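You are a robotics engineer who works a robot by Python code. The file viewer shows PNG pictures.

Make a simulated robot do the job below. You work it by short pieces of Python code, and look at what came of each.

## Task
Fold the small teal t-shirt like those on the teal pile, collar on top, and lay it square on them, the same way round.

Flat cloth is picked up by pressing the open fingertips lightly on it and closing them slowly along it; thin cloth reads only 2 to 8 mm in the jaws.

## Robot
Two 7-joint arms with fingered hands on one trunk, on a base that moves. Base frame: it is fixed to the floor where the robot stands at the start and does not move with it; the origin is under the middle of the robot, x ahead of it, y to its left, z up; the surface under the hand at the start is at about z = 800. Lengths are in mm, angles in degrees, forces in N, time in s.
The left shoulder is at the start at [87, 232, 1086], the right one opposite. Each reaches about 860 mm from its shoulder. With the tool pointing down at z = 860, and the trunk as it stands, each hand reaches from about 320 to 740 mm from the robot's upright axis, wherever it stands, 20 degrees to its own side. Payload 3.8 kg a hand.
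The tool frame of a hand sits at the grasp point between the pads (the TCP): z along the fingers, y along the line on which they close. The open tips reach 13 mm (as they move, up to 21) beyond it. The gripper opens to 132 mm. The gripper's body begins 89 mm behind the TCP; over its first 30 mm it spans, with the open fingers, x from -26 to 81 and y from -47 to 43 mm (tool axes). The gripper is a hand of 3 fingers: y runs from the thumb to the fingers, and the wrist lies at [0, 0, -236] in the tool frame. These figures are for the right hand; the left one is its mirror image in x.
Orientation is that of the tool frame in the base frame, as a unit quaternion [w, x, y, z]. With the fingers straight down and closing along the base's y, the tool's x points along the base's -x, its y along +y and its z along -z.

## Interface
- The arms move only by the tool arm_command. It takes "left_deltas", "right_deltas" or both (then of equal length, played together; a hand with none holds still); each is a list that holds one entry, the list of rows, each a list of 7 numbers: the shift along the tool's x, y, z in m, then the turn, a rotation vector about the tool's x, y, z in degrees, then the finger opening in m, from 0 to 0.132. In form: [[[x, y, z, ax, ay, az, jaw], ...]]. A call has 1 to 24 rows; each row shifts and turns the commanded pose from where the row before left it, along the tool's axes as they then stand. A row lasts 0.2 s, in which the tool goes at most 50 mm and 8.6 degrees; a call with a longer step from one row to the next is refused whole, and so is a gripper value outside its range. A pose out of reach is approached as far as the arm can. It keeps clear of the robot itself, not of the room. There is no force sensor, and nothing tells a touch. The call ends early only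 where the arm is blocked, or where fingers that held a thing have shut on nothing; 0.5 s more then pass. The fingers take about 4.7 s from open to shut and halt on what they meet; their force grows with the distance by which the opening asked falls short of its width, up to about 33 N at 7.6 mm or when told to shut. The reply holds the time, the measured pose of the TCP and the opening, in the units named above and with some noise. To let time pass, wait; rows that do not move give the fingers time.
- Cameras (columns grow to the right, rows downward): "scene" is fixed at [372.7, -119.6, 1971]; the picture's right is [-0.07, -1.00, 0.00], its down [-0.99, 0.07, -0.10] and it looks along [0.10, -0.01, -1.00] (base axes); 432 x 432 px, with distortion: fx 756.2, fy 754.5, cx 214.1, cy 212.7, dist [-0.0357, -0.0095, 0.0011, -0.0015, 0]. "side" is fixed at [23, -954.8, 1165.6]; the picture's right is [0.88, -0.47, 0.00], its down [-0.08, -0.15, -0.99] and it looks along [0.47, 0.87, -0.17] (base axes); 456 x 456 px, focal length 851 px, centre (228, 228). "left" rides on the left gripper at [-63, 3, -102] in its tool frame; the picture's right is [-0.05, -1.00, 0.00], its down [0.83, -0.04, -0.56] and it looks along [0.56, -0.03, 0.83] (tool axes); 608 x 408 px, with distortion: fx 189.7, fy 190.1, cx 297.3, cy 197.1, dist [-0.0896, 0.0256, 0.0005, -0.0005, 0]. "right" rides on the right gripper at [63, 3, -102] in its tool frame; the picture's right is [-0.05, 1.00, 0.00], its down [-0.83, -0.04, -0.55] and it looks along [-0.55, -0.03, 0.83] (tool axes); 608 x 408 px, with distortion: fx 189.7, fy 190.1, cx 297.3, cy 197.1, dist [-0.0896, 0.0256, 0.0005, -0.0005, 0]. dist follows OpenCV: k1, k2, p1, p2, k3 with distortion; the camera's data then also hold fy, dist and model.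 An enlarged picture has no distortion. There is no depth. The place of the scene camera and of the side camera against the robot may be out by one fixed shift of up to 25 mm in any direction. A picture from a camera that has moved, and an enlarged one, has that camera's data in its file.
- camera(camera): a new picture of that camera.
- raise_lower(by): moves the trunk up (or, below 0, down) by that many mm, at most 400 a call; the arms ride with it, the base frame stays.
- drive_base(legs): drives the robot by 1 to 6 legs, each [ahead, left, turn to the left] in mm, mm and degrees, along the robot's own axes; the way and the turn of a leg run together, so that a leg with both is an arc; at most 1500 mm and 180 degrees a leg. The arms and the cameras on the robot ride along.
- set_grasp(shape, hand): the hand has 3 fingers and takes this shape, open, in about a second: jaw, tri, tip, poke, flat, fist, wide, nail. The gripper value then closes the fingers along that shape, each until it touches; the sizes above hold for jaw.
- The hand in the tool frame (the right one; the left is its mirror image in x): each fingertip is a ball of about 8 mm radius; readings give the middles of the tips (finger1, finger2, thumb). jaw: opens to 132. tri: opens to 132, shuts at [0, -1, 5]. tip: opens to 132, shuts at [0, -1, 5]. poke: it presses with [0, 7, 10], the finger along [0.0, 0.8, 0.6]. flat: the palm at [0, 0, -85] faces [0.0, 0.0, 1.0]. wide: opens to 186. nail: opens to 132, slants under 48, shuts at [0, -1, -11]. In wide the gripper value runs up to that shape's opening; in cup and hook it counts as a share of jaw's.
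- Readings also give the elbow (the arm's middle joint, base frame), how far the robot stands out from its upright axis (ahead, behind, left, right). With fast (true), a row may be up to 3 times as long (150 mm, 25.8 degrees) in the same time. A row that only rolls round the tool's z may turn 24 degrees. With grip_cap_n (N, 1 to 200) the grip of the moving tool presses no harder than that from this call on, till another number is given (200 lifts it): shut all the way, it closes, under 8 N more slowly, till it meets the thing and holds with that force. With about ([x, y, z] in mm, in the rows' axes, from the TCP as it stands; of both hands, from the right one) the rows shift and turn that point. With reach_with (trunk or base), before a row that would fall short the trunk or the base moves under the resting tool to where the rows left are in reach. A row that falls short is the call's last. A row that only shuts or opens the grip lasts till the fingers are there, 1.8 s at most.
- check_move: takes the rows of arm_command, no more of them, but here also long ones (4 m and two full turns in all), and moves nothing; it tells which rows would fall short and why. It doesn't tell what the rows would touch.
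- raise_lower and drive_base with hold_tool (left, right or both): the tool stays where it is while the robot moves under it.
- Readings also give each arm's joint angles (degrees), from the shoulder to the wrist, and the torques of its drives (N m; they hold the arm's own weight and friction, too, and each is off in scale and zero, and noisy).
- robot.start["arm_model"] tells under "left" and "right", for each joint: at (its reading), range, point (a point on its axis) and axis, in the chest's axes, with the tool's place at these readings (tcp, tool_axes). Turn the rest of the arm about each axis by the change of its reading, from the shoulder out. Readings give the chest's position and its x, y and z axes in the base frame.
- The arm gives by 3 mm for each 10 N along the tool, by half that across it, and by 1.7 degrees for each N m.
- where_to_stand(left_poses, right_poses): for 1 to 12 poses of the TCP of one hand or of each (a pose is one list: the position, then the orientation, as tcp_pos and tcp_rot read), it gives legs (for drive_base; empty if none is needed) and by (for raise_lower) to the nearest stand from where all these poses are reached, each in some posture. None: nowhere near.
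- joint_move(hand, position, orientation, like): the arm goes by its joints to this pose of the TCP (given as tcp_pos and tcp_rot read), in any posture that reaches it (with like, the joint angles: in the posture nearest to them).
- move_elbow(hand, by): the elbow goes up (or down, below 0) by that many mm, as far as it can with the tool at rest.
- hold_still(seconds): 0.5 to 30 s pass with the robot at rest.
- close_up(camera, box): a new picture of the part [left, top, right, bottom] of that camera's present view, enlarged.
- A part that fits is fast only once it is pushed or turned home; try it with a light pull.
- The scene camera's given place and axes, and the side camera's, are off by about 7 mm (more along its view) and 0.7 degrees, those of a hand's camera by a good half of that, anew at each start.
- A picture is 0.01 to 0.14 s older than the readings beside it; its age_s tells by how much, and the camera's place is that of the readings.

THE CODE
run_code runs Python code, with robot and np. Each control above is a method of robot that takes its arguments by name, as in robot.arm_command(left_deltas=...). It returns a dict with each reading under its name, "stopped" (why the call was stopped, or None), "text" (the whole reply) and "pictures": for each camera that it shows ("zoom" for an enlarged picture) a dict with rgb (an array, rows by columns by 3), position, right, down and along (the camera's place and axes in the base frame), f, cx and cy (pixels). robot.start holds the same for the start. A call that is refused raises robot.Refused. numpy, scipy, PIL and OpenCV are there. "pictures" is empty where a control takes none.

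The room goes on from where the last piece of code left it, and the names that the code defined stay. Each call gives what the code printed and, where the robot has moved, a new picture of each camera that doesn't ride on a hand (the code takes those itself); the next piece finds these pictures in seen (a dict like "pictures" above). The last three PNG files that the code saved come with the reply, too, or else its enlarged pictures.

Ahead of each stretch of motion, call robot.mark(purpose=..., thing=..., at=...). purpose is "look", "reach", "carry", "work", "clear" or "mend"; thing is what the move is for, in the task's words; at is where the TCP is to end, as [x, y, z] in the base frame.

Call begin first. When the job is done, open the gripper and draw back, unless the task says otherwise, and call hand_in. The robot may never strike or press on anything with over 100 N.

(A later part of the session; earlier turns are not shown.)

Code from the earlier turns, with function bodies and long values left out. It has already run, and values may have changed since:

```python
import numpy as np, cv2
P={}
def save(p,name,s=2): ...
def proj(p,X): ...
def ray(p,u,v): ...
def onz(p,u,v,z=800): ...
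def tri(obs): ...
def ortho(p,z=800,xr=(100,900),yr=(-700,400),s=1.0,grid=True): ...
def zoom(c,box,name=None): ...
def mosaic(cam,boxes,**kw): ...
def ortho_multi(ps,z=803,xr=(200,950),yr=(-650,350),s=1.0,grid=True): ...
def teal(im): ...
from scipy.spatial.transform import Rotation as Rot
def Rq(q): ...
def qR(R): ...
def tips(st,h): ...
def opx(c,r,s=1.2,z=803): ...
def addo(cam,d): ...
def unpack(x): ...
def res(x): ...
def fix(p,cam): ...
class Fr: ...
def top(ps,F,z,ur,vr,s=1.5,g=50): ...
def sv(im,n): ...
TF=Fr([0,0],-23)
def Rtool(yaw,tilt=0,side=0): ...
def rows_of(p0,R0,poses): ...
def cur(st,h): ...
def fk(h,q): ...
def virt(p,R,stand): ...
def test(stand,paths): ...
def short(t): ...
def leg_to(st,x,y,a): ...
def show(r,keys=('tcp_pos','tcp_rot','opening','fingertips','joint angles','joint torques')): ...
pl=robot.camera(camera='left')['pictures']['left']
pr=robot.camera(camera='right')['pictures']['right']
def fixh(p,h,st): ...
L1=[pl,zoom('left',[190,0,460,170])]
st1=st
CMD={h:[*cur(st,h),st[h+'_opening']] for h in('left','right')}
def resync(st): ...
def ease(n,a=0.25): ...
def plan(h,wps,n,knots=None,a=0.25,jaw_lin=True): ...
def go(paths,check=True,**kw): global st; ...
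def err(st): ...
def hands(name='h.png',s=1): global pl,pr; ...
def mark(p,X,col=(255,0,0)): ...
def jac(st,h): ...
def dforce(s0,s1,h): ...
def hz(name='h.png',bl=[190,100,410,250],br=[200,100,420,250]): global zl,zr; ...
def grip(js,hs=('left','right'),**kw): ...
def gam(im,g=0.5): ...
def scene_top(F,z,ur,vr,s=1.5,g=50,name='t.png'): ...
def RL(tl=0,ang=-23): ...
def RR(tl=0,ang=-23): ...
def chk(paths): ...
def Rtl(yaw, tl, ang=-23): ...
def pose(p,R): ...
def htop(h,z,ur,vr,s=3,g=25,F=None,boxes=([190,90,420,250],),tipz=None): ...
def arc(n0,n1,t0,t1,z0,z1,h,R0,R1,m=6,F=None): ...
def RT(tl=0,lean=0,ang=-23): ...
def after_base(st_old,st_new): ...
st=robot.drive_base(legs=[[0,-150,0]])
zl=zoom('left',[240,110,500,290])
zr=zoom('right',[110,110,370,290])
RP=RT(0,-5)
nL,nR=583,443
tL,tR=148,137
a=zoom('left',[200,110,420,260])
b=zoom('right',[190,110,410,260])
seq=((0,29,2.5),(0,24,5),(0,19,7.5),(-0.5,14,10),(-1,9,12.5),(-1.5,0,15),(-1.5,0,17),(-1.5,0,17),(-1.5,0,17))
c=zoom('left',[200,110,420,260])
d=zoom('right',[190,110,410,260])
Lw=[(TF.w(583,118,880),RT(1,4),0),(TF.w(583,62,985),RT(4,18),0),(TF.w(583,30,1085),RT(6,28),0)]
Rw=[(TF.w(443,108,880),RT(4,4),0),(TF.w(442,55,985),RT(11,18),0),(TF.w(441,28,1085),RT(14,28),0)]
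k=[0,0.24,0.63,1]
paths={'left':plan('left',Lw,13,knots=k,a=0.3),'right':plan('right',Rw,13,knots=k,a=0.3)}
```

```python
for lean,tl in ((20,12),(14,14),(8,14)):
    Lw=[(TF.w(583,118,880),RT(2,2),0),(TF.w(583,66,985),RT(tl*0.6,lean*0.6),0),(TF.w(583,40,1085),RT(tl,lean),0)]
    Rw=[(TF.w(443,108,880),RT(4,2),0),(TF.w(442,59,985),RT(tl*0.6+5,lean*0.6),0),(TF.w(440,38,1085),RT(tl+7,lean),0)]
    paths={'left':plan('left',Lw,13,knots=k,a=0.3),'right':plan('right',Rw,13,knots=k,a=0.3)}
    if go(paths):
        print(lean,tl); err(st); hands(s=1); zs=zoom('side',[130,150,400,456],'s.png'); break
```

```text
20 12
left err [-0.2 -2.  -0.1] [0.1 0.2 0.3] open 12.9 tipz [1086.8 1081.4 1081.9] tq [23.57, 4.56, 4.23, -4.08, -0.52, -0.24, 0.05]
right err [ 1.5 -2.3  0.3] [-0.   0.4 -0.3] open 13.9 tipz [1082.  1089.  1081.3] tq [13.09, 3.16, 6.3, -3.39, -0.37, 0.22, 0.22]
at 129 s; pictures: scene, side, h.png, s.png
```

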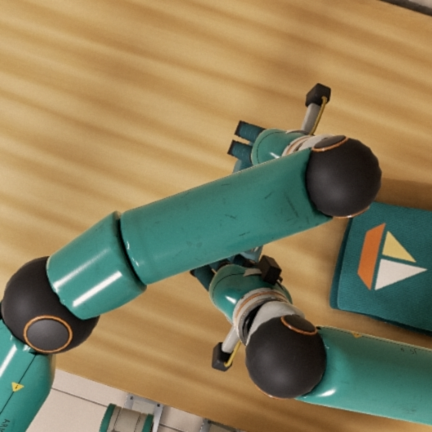

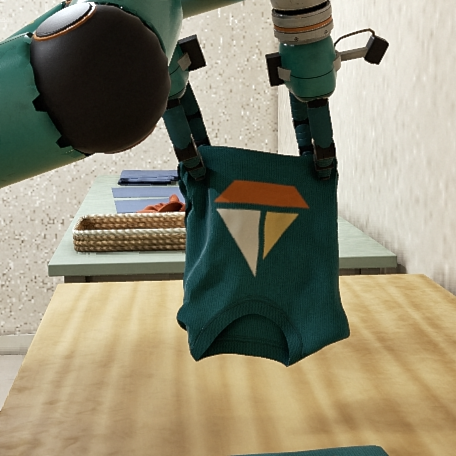

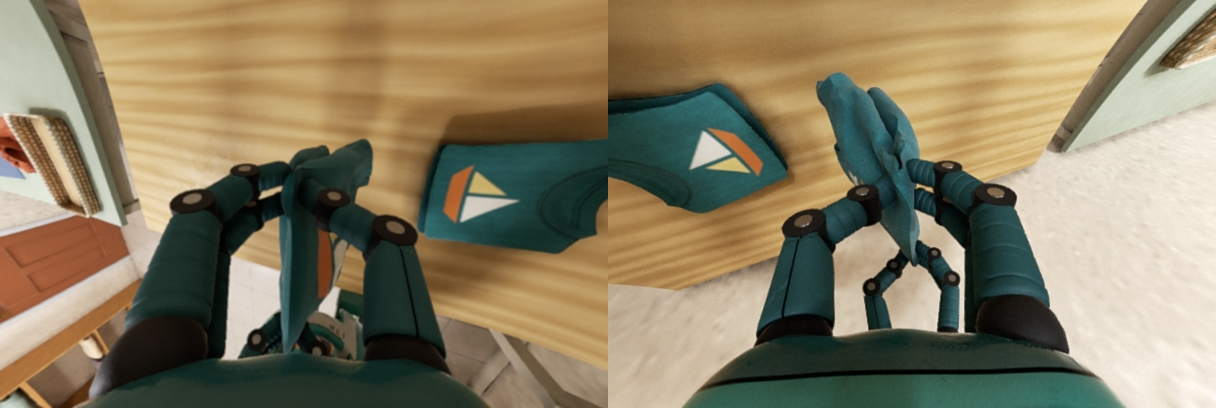

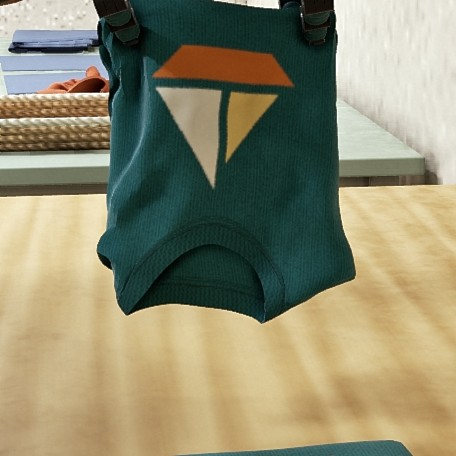

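```python
zl=zoom('left',[270,120,400,230]); zr=zoom('right',[190,55,330,180]); sv(np.hstack([gam(zl['rgb'],0.65),gam(zr['rgb'],0.65)]),'a.png')
zf=zoom('left',[380,230,608,408]); save(gam(zf['rgb'],0.8),'b.png',2)
fl=fixh(pl,'left',st); fr=fixh(pr,'right',st); fs=fix(zs,'side')
sv(np.hstack([top([fl],TF,0,(-700,700),(-1200,400),s=0.45,g=200),top([fix(P['left'],'left')],TF,0,(-700,700),(-1200,400),s=0.45,g=200)]),'c.png')
print('table corner',TF.l(onz(fix(P['left'],'left'),515,275,800)).round())
```

```text
table corner [ 230. -638.  800.]
at 130 s; pictures: a.png, b.png, c.png
```

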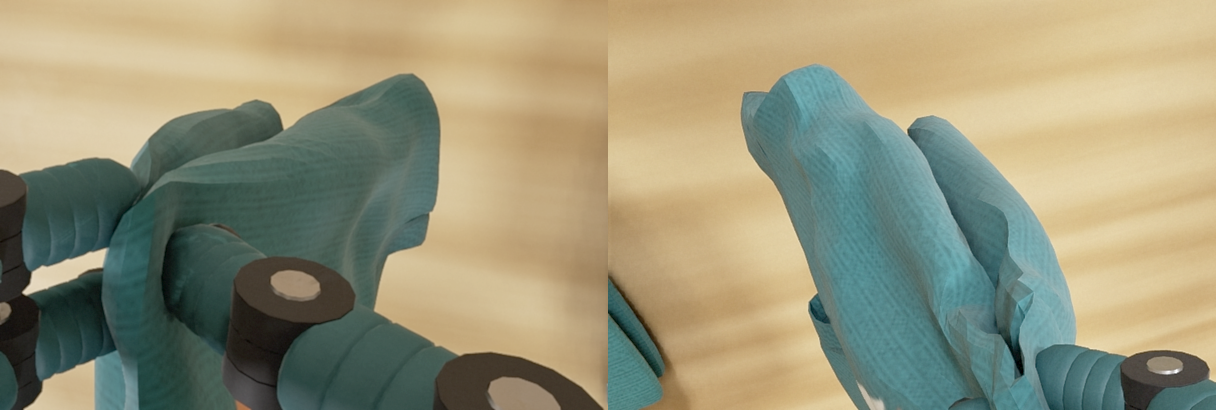

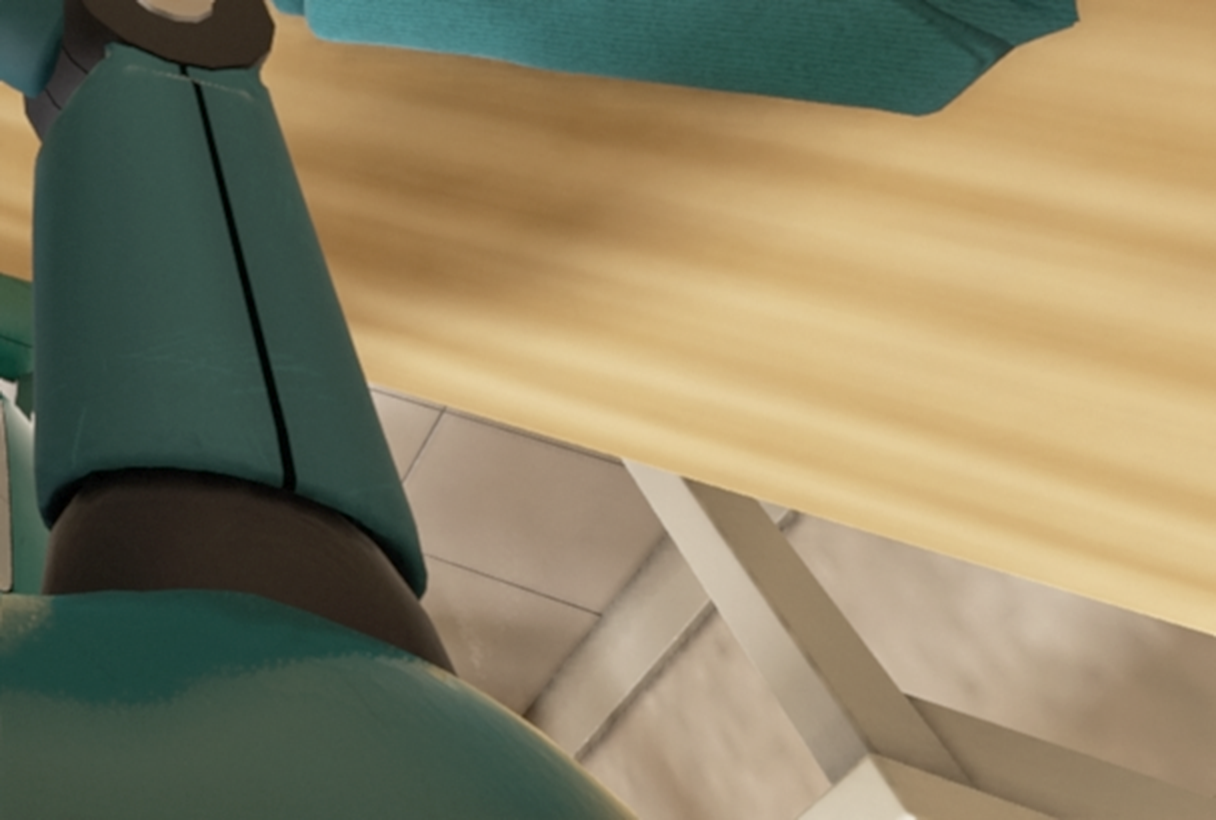

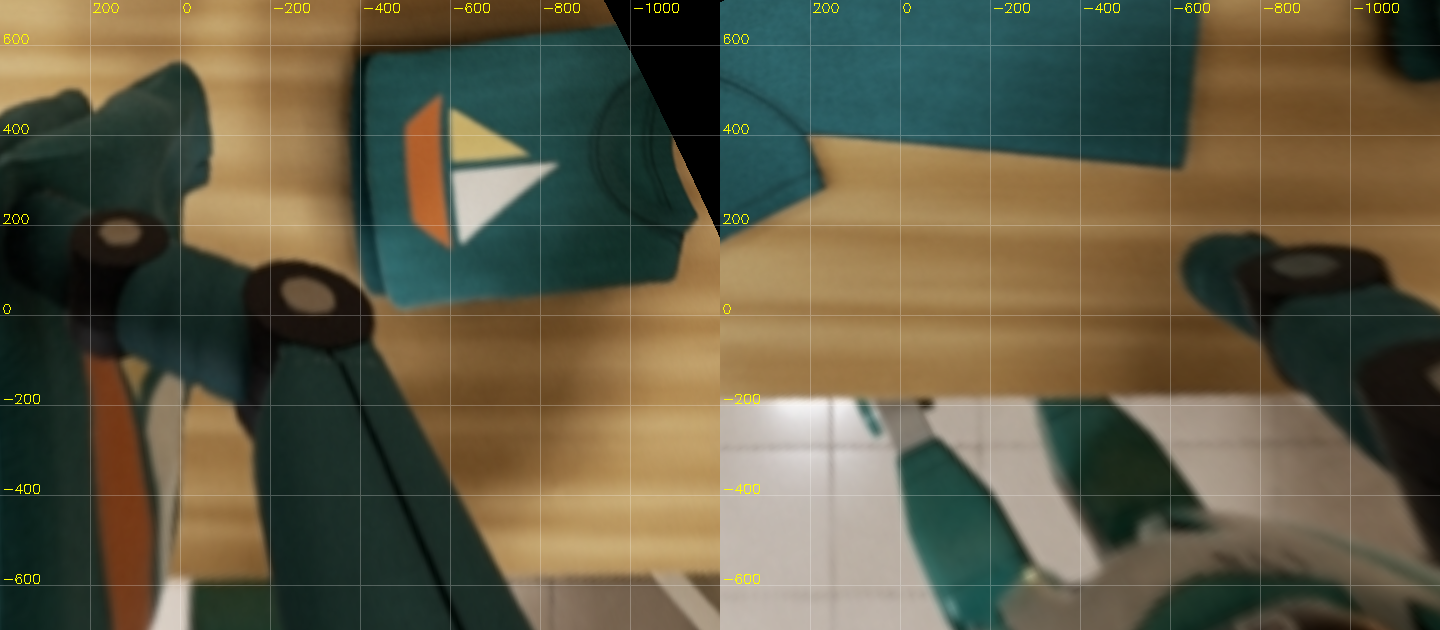

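```python
fzf=fixh(zf,'left',st)
for uv in ((527/2,715/2),(660/2,535/2)): print('baseboard',TF.l(onz(fzf,*uv,0)).round())
for z in (600,750,800): print('white table corner at z',z,TF.l(onz(fzf,868/2,755/2,z)).round())
f0=fix(P['left'],'left')
for z in (600,750,800): print('start view',z,[TF.l(onz(f0,*uv,z)).round().tolist() for uv in ((455,296),(535,324))])
print('leg foot bound',TF.l(onz(fzf,622/2,460/2,0)).round())
print(st['stands out'],st['right_elbow'],TF.l(np.array(st['right_elbow'])).round())
fzl=fixh(zl,'left',st); fzr=fixh(zr,'right',st)
for n_,o in (('far shoulder',[(fs,355,275),(fzl,412,75)]),('far collar tip',[(fs,263,323),(fzl,422,243)]),('near collar tip',[(fs,128,315),(fzr,745-608,93)]),('far collar tip R',[(fs,263,323),(fzr,812-608,300)])):
    X_,e=tri(o); print(n_,TF.l(X_).round(1),e)
save(np.hstack([P['left']['rgb'][204:,304:],L1[0]['rgb'][204:,304:]]),'a.png',2)
```

```text
baseboard [-1215. -1152.     0.]
baseboard [ -704. -1143.     0.]
white table corner at z 600 [-184. -749.  600.]
white table corner at z 750 [  21. -559.  750.]
white table corner at z 800 [  90. -495.  800.]
start view 600 [[-153.0, -1034.0, 600.0], [-159.0, -1906.0, 600.0]]
start view 750 [[-6.0, -678.0, 750.0], [-10.0, -1317.0, 750.0]]
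start view 800 [[43.0, -559.0, 800.0], [39.0, -1121.0, 800.0]]
leg foot bound [ -582. -1052.     0.]
[660.0, 280.0, 300.0, 410.0] [213.9, -432.8, 1176.8] [ 366. -315. 1177.]
far shoulder [ 6.088e+02 -1.000e-01  9.052e+02] [np.float64(2.2), np.float64(2.2)]
far collar tip [537.8 -17.9 877.2] [np.float64(1.1), np.float64(1.1)]
near collar tip [439.1  -4.5 881.2] [np.float64(2.6), np.float64(2.6)]
far collar tip R [536.8 -12.5 875.2] [np.float64(1.0), np.float64(1.0)]
at 130 s; pictures: a.png
```

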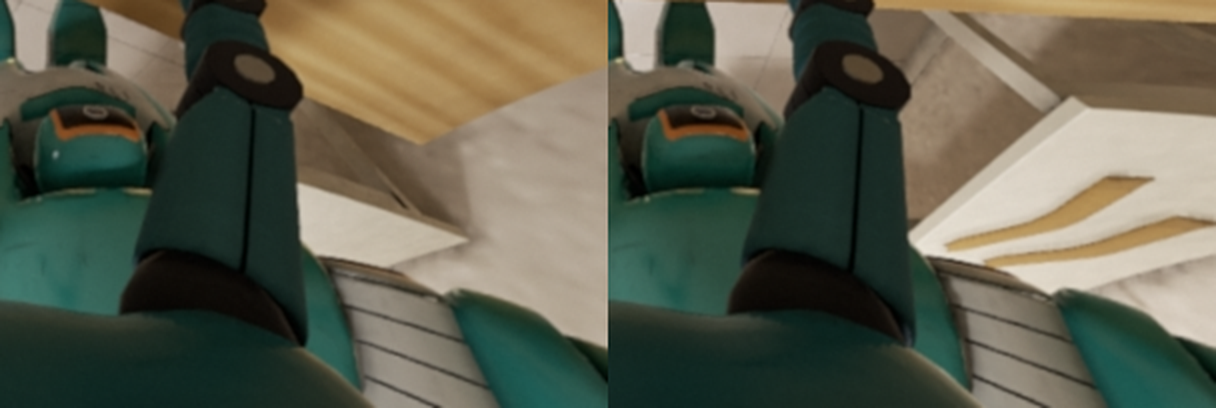

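```python
f1=fixh(L1[0],'left',st1)
X_,e=tri([(f1,(1073-608)/2+304,97/2+204),(fzf,868/2,755/2)]); print('white table corner',TF.l(X_).round(),e)
LF=Fr([400,-420],-17)
def RQ(tl,lean): return RT(tl,lean,-17)
print('base now',TF.l(np.array([*st['robot x, y, heading'][:2],0])).round())
def vtest(stand,paths):
    x0,y0,a0=st['robot x, y, heading']; x,y,a=stand; Zr=Rot.from_euler('z',a0-a,degrees=True)
    return chk({h:[(Zr.apply(np.array(p)-[x,y,0])+[x0,y0,0],Zr*R,j) for p,R,j in ps] for h,ps in paths.items()})
def laypath(l0,tl,dv=0):
    W=[(-92,1075,l0,tl),(-72,1015,l0,tl),(-10,962,l0*0.6-2,tl*0.7),(50,905,l0*0.3-3,tl*0.4),(88,852,-5,0)]
    return {'left':[(LF.w(70,v+3+dv,z+3*(z>900)),RQ(t,l),0) for v,z,l,t in W],'right':[(LF.w(-72,v-3+dv,z-3*(z>900)),RQ(t+7*(z>860),l),0) for v,z,l,t in W]}
for tb,hd in ((-130,-23),(-130,-30),(-130,-37),(-170,-30)):
    for l0,tl in ((15,14),(0,14),(-12,14)):
        print(tb,hd,l0,tl,vtest((*TF.w(-15,tb,0)[:2],hd),laypath(l0,tl))[:130])
```

```text
white table corner [  45. -536.  772.] [np.float64(4.4), np.float64(4.4)]
base now [-15.  22.   0.]
-130 -23 15 14 left hand would fall short: row 1, 2, 3 (row 1: the arm is stretched; short by 143.0 mm and 6.0 degrees; another posture of the ar
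-130 -23 0 14 left hand would fall short: row 1, 2 (row 1: the arm is stretched; short by 127.0 mm and 14.0 degrees; another posture of the arm 
-130 -23 -12 14 left hand would fall short: row 1, 2 (row 1: the arm is stretched; short by 90.0 mm and 15.0 degrees; another posture of the arm r
-130 -30 15 14 left hand would fall short: row 1, 2, 3 (row 1: the arm is stretched; short by 86.0 mm and 9.0 degrees; another posture of the arm
-130 -30 0 14 left hand would fall short: row 1, 2 (row 1: the arm is stretched; short by 64.0 mm and 12.0 degrees; another posture of the arm r
-130 -30 -12 14 every row is in reach
-130 -37 15 14 left hand would fall short: row 1, 2 (row 1: the arm is stretched; short by 38.0 mm and 12.0 degrees; another posture of the arm r
-130 -37 0 14 every row is in reach
-130 -37 -12 14 every row is in reach
-170 -30 15 14 left hand would fall short: row 1, 2 (row 1: the arm is stretched; short by 51.0 mm and 8.0 degrees; another posture of the arm re
-170 -30 0 14 left hand would fall short: row 1 (row 1: the arm is stretched; short by 11.0 mm and 3.0 degrees; another posture of the arm reach
-170 -30 -12 14 every row is in reach
at 130 s; pictures: scene, side
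```

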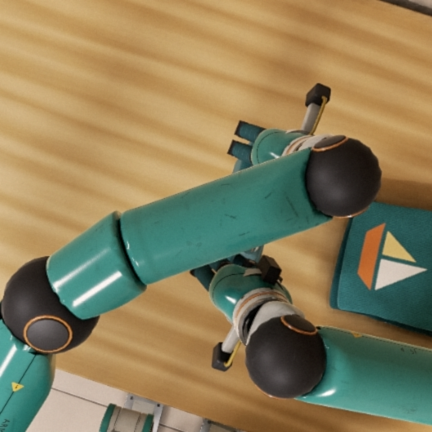

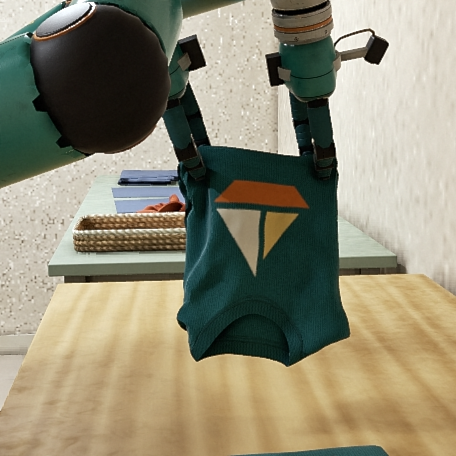

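```python
stand=(*TF.w(-18,-150,0)[:2],-36)
print(vtest(stand,laypath(3,14))[:200])
robot.mark(purpose='carry',thing='folded small teal t-shirt',at=[float(a) for a in LF.w(70,91,852)])
leg=leg_to(st,*stand); print(leg)
s0=st; st=robot.drive_base(legs=[leg]); print(st['stopped'],st['robot x, y, heading']); after_base(s0,st); err(st)
print(LF.l(CMD['left'][0]),LF.l(CMD['right'][0])); hands()
```

```text
every row is in reach
[16.274953936755853, -171.4220632869763, -13.3]
None [-72.2, -129.0, -36.0]
left err [-2.3 -3.5 -0.2] [0.1 0.3 0.2] open 12.9 tipz [1087.1 1081.3 1081.8] tq [23.55, 5.17, 4.4, -3.94, -0.55, -0.25, 0.0]
right err [-0.9 -3.4  0. ] [ 0.   0.5 -0.3] open 13.9 tipz [1081.7 1088.8 1081. ] tq [13.45, 3.2, 6.64, -3.5, -0.34, 0.13, 0.26]
[  33.97563456  -40.30196625 1085.        ] [-101.64893031    5.07399    1085.        ]
at 132 s; pictures: scene, side, h.png
```

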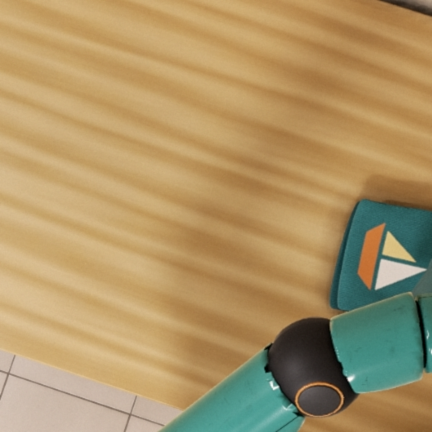

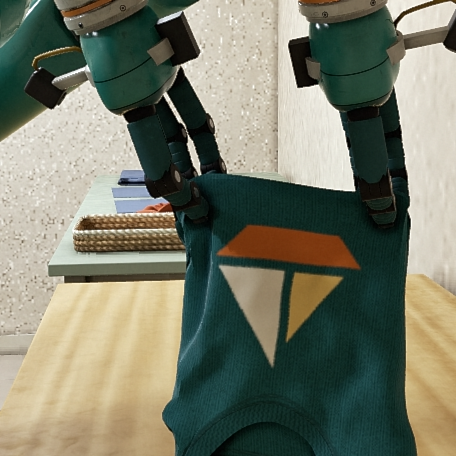

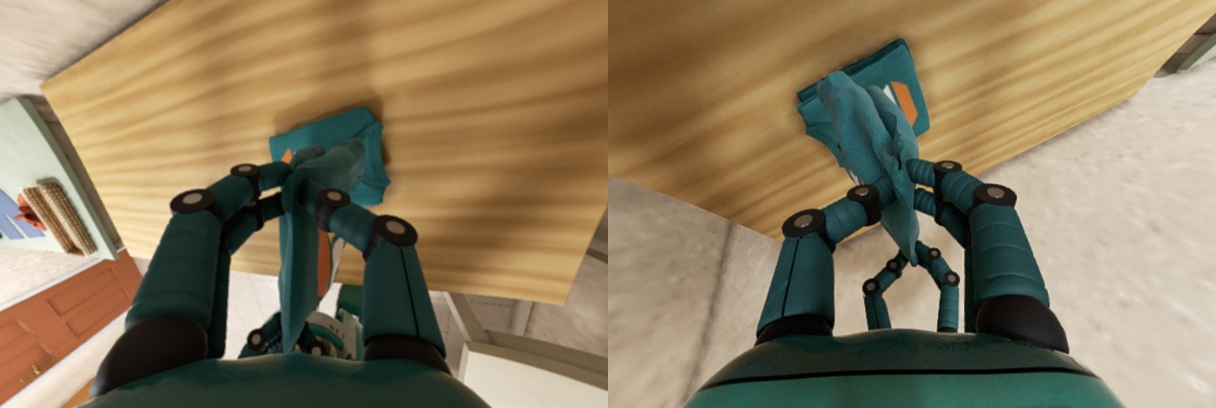

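```python
resync(st)
paths={'left':plan('left',[(LF.w(70,-80,1068),RQ(14,8),0)],9,a=0.45),'right':plan('right',[(LF.w(-72,-84,1062),RQ(21,8),0)],9,a=0.45)}
if go(paths):
    err(st); hands()
    zl=zoom('left',[200,70,420,230]); zr=zoom('right',[190,20,410,200]); sv(np.hstack([gam(zl['rgb'],0.7),gam(zr['rgb'],0.7)]),'a.png')
    fzl=fixh(zl,'left',st); fzr=fixh(zr,'right',st)
    sv(np.hstack([gam(top([fixh(pl,'left',st),fzl],LF,828,(-140,140),(-170,150),s=2,g=25),0.8),gam(top([fixh(pr,'right',st),fzr],LF,828,(-140,140),(-170,150),s=2,g=25),0.8)]),'b.png')
```

```text
NOT MOVED: left hand would fall short: row 8 (row 8: the arm is stretched; short by 4.0 mm and 1.0 degrees; no clear posture reaches the last pose from here; it does with the base 100.0 mm ahead and 0.0 to the left; it does with the tool turned by [-13.0, -7.0, -4.0] degrees about the base axes; with reach_with the robot looks for a place from which the rows are in reach)
at 134 s; pictures: scene, side
```

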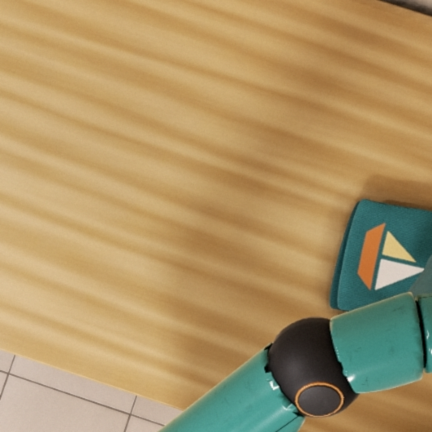

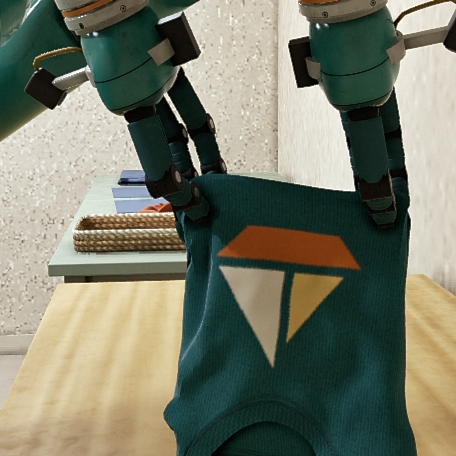

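```python
paths={'left':plan('left',[(LF.w(70,-78,1066),RQ(16,3),0)],9,a=0.45),'right':plan('right',[(LF.w(-72,-82,1060),RQ(22,3),0)],9,a=0.45)}
if go(paths):
    err(st); hands()
    zl=zoom('left',[200,70,420,230]); zr=zoom('right',[190,20,410,200]); sv(np.hstack([gam(zl['rgb'],0.7),gam(zr['rgb'],0.7)]),'a.png')
    fzl=fixh(zl,'left',st); fzr=fixh(zr,'right',st)
    sv(np.hstack([gam(top([fixh(pl,'left',st),fzl],LF,828,(-140,140),(-170,150),s=2,g=25),0.8),gam(top([fixh(pr,'right',st),fzr],LF,828,(-140,140),(-170,150),s=2,g=25),0.8)]),'b.png')
```

```text
left err [-1.  -1.   0.6] [ 0.1 -0.2 -0.1] open 12.5 tipz [1066.9 1060.1 1066.4] tq [25.14, 4.74, 3.77, -4.19, -0.65, -0.37, 0.02]
right err [ 0.  -1.2 -0.2] [-0.  -0.1 -0.1] open 13.2 tipz [1052.8 1061.1 1058.3] tq [13.43, 4.03, 6.15, -2.54, -0.34, 0.0, 0.16]
at 138 s; pictures: scene, side, h.png, a.png, b.png
```

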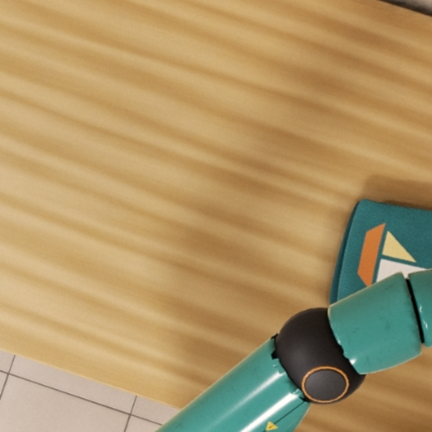

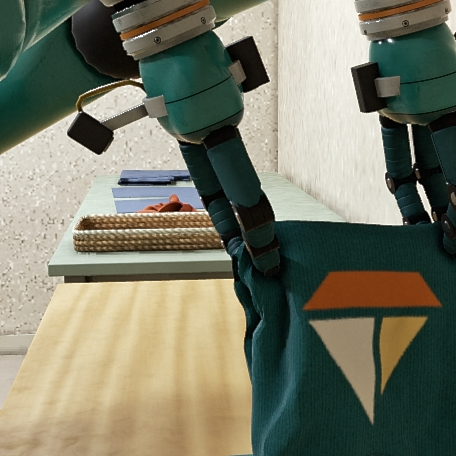

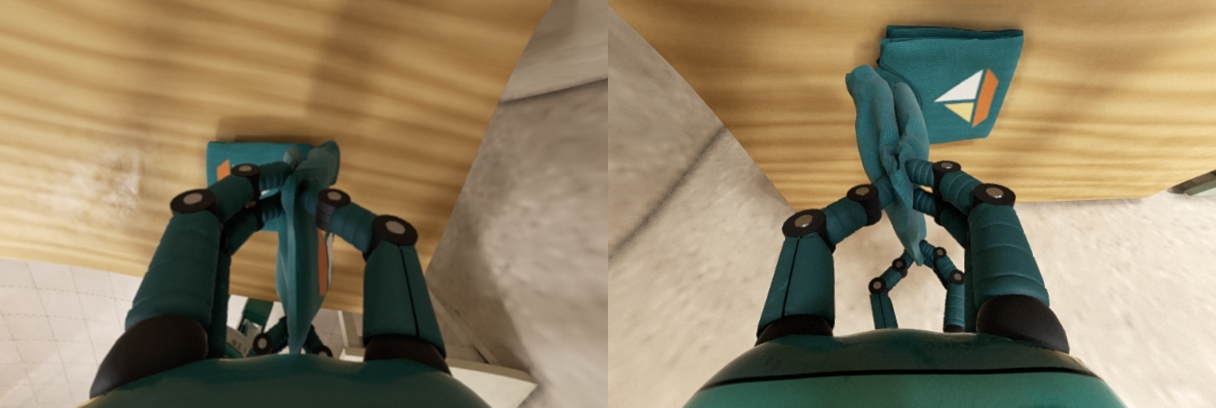

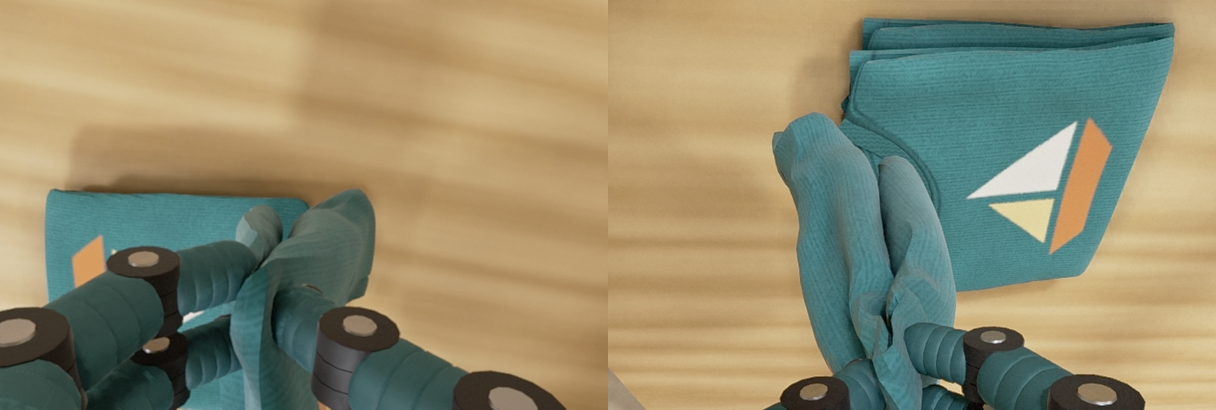

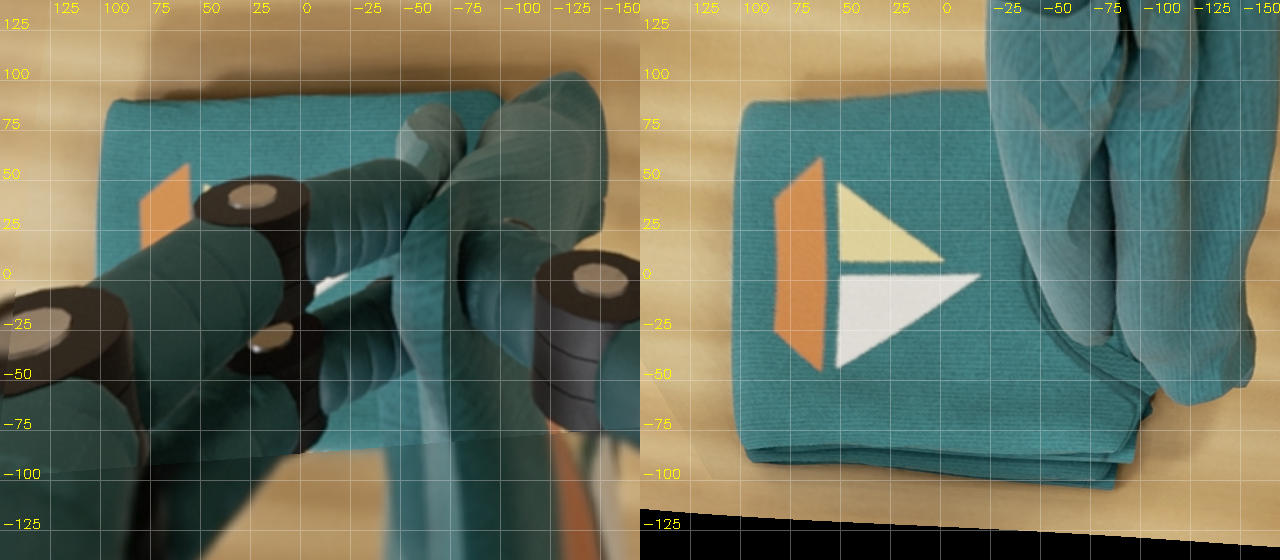

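```python
W=[(-72,1018,2,15,-6),(-38,985,1,13,-4),(5,945,-1,9,-2)]
k=[0,0.32,0.62,1]
paths={'left':plan('left',[(LF.w(70+du,v+2,z+2),RQ(t,l),0) for v,z,l,t,du in W],10,knots=k,a=0.3),'right':plan('right',[(LF.w(-72+du,v-2,z-2),RQ(t+6,l),0) for v,z,l,t,du in W],10,knots=k,a=0.3)}
def pileview(z=845):
    global fzl,fzr
    zl=zoom('left',[190,60,480,280]); zr=zoom('right',[130,20,420,260]); sv(np.hstack([gam(zl['rgb'],0.7),gam(zr['rgb'],0.7)]),'a.png')
    fzl=fixh(zl,'left',st); fzr=fixh(zr,'right',st)
    sv(np.hstack([gam(top([fixh(pl,'left',st),fzl],LF,z,(-140,140),(-170,150),s=2,g=25),0.8),gam(top([fixh(pr,'right',st),fzr],LF,z,(-140,140),(-170,150),s=2,g=25),0.8)]),'b.png')
if go(paths):
    err(st); hands(); pileview(835)
```

```text
left err [-0.7 -1.5  0.7] [-0.1 -0.3  0.2] open 12.5 tipz [945.9 941.9 946.1] tq [24.34, 3.15, 6.6, -4.07, -0.49, -0.12, 0.0]
right err [-0.9 -1.6 -0.1] [-0.2 -0.1  0.3] open 13.2 tipz [936.7 942.1 941.9] tq [13.89, 4.12, 6.98, -2.31, -0.27, -0.06, 0.14]
at 140 s; pictures: scene, side, h.png, a.png, b.png
```

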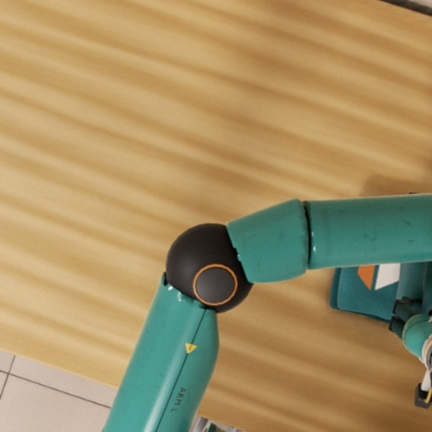

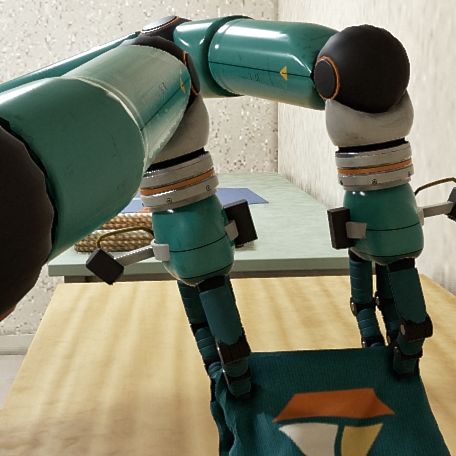

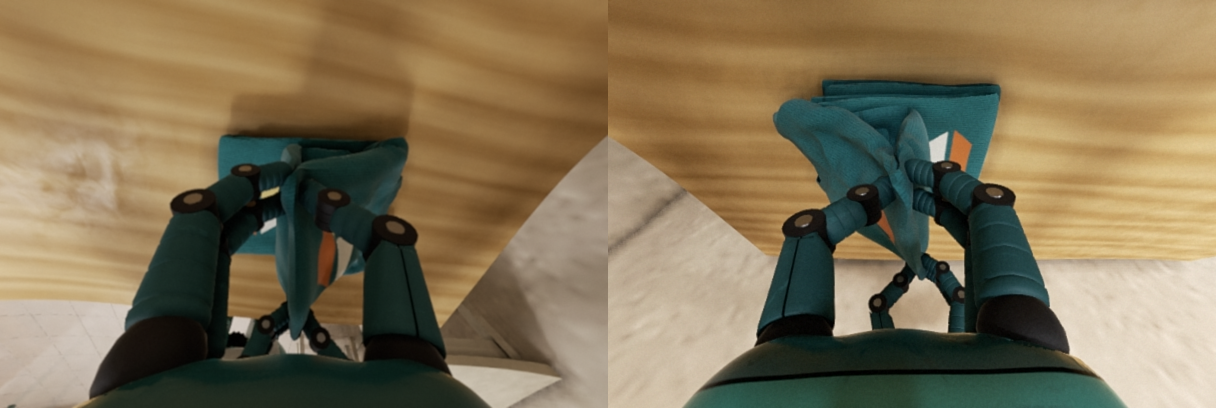

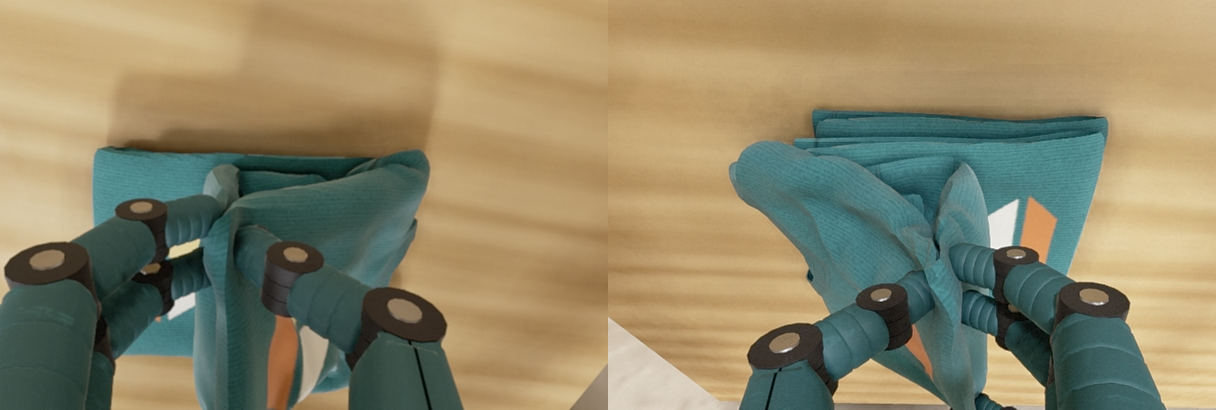

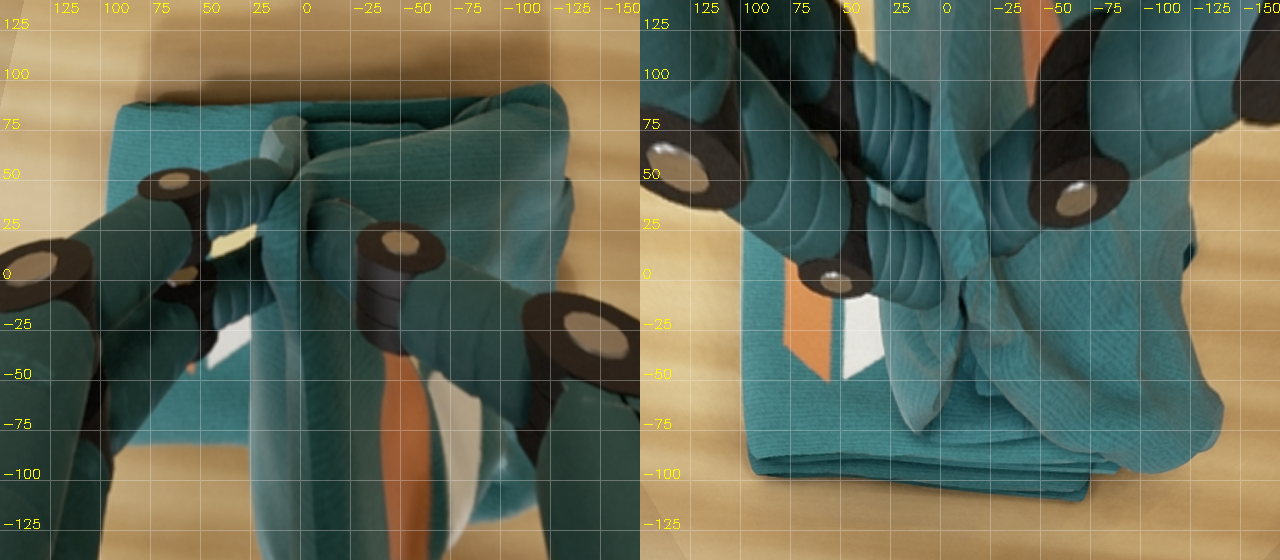

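```python
W=[(48,900,-3,4,1),(84,860,-5,0,2)]
k=[0,0.53,1]
paths={'left':plan('left',[(LF.w(70+du,v+2,z),RQ(t,l),0) for v,z,l,t,du in W],8,knots=k,a=0.35),'right':plan('right',[(LF.w(-72+du,v-1,z),RQ(t+5,l),0) for v,z,l,t,du in W],8,knots=k,a=0.35)}
if go(paths):
    err(st); hands(); pileview(845)
```

```text
left err [-0.8 -1.5  1.3] [-0. -0.  0.] open 12.5 tipz [857.  856.7 860.4] tq [21.89, 2.5, 6.34, -2.82, -0.34, -0.01, 0.06]
right err [-1.1 -1.3  0.3] [ 0.  -0.3  0.1] open 13.2 tipz [855.6 856.6 860. ] tq [14.86, 3.88, 6.76, -0.9, -0.07, -0.08, 0.24]
at 143 s; pictures: scene, side, h.png, a.png, b.png
```

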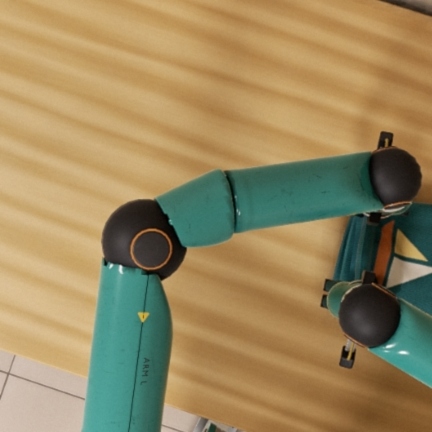

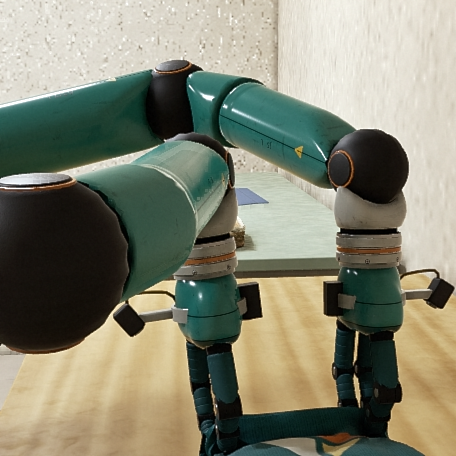

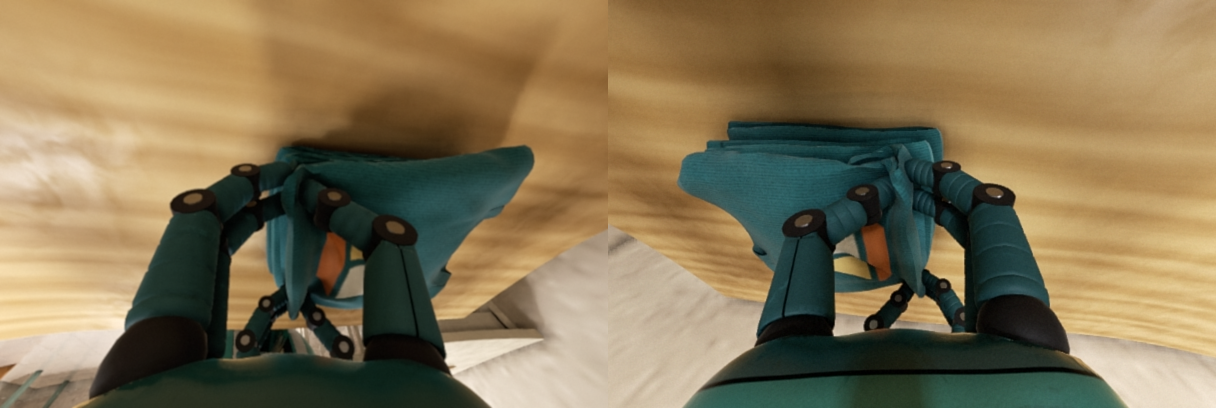

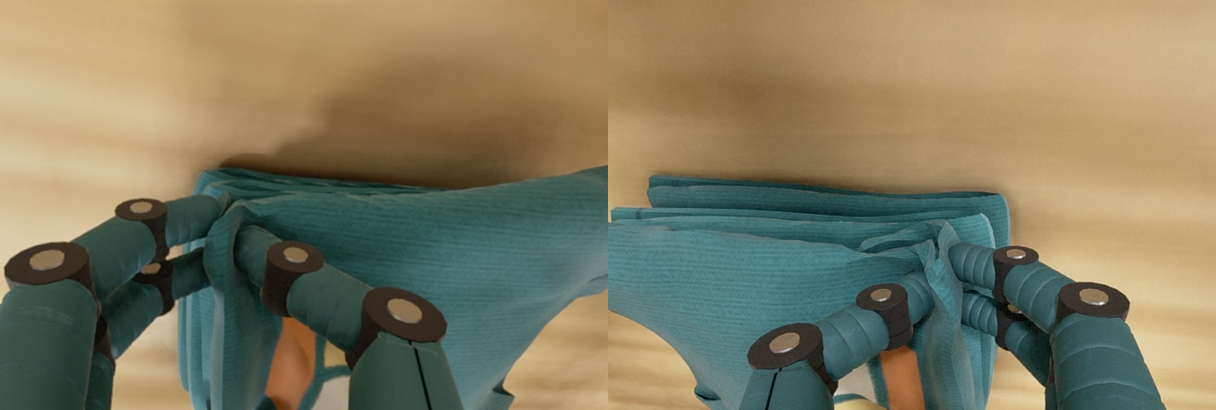

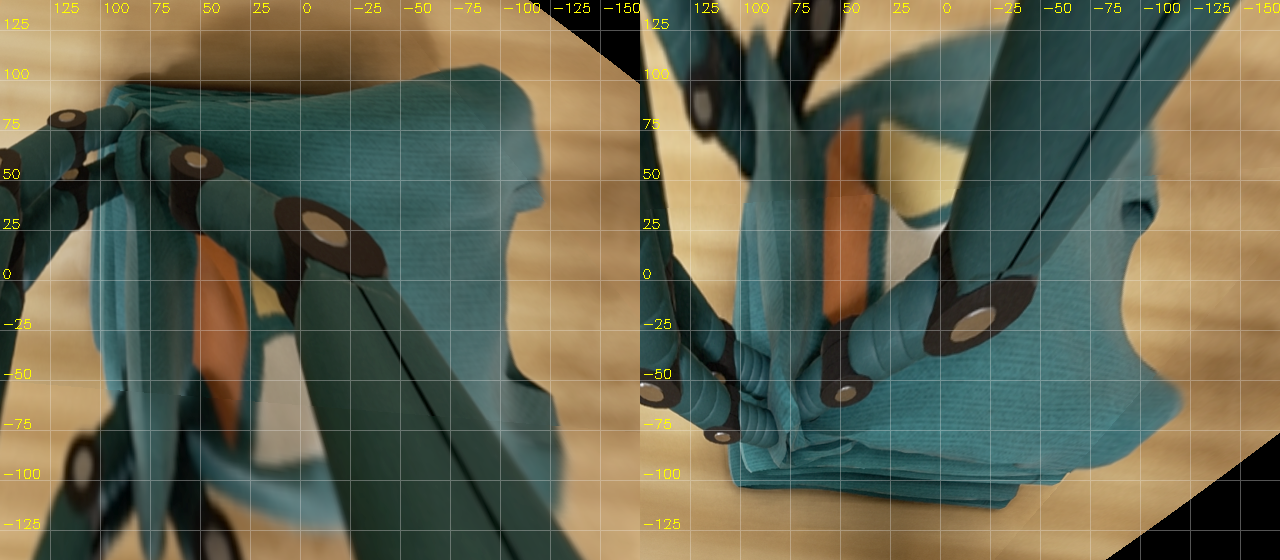

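```python
pL=plan('left',[(LF.w(72,93,856),RQ(0,-5),0)],3,a=0.45); pR=plan('right',[(LF.w(-70,91,856),RQ(5,-5),0)],3,a=0.45)
go({'left':pL,'right':pR}); 
robot.mark(purpose='clear',thing='folded small teal t-shirt',at=[float(a) for a in LF.w(72,120,960)])
js=((16,2),(22,5),(28,8),(34,11),(34,11))
go({'left':[(LF.w(72,93+s,856),RQ(0,-5),j) for j,s in js],'right':[(LF.w(-70,91+s,856),RQ(5,-5),j) for j,s in js]},check=False); err(st)
go({'left':plan('left',[(LF.w(72,108,895),RQ(0,-5),44),(LF.w(74,112,975),RQ(2,-3),64)],8),'right':plan('right',[(LF.w(-70,106,895),RQ(5,-5),44),(LF.w(-76,108,975),RQ(7,-3),64)],8)})
err(st); hands(); pileview(850)
```

```text
left err [-0.8 -1.1  0.8] [ 0.1 -0.1 -0.1] open 40.3 tipz [849.5 850.1 855.7] tq [22.39, 1.42, 7.11, -2.06, 0.06, -0.22, -0.03]
right err [-1.3 -1.   0.6] [ 0.  -0.3  0.1] open 39.3 tipz [848.2 849.7 854.9] tq [14.51, 4.84, 6.7, -1.4, -0.33, -0.2, 0.22]
left err [-0.3 -0.5 -0.3] [ 0.  -0.2 -0. ] open 63.0 tipz [968.6 967.4 972.8] tq [21.65, 1.39, 6.99, -2.73, -0.16, -0.2, 0.02]
right err [-1.1 -1.2 -0.2] [ 0.1 -0.1  0.1] open 63.7 tipz [966.9 969.2 972.6] tq [14.44, 5.98, 7.19, -2.41, -0.36, 0.01, 0.22]
at 152 s; pictures: scene, side, h.png, a.png, b.png
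```

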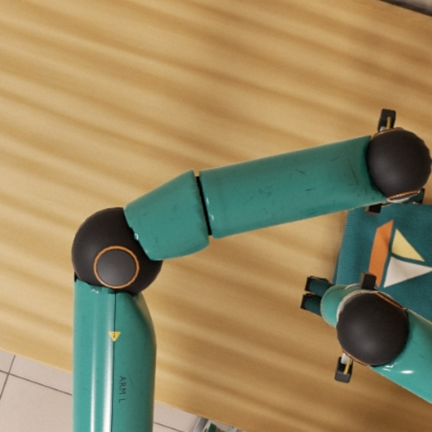

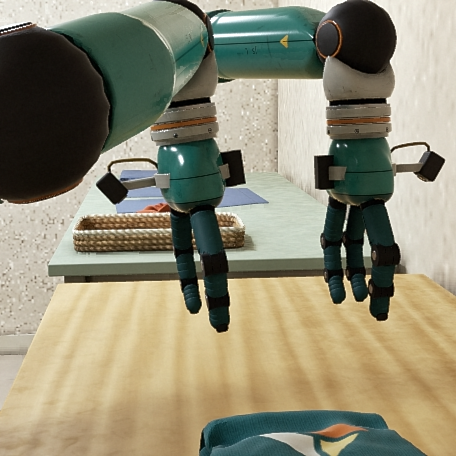

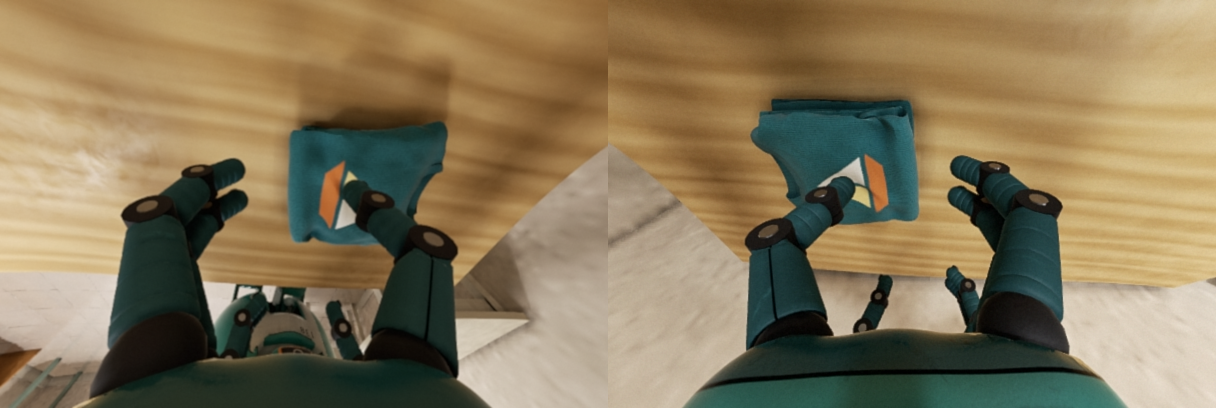

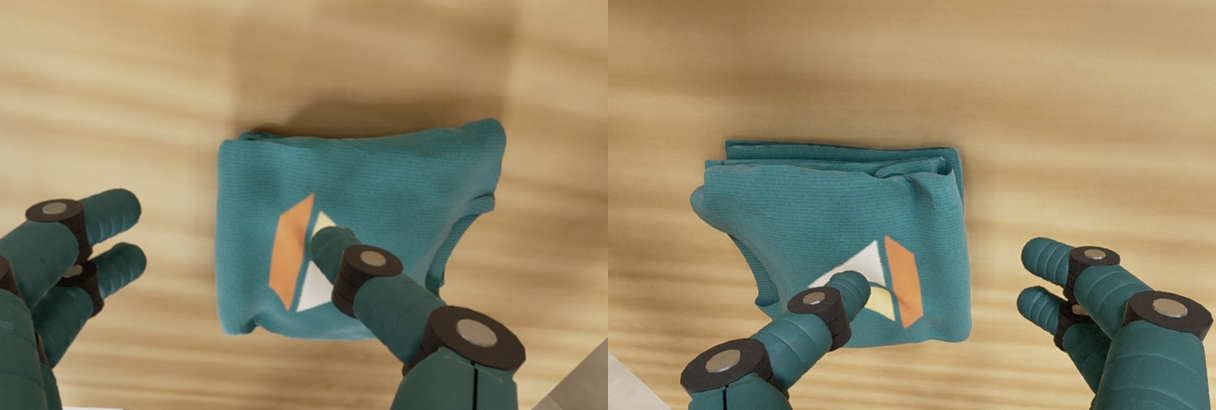

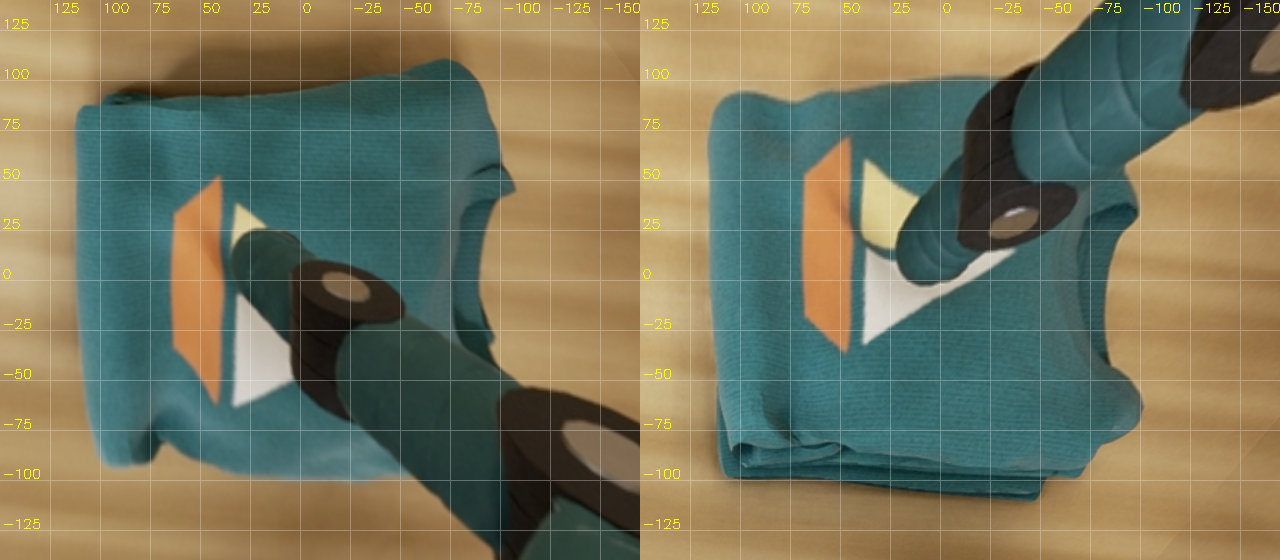

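```python
zl=zoom('left',[280,105,460,255]); zr=zoom('right',[135,90,320,235]); fzl=fixh(zl,'left',st); fzr=fixh(zr,'right',st)
save(gam(zl['rgb'],0.7),'a.png',2); save(gam(zr['rgb'],0.7),'b.png',2)
zs=zoom('side',[190,380,456,456]); zc=zoom('scene',[300,170,432,345]); sv(np.hstack([gam(zs['rgb'][:432],0.7),gam(zc['rgb'],0.7)]),'c.png')
```

```text
at 152 s; pictures: a.png, b.png, c.png
```

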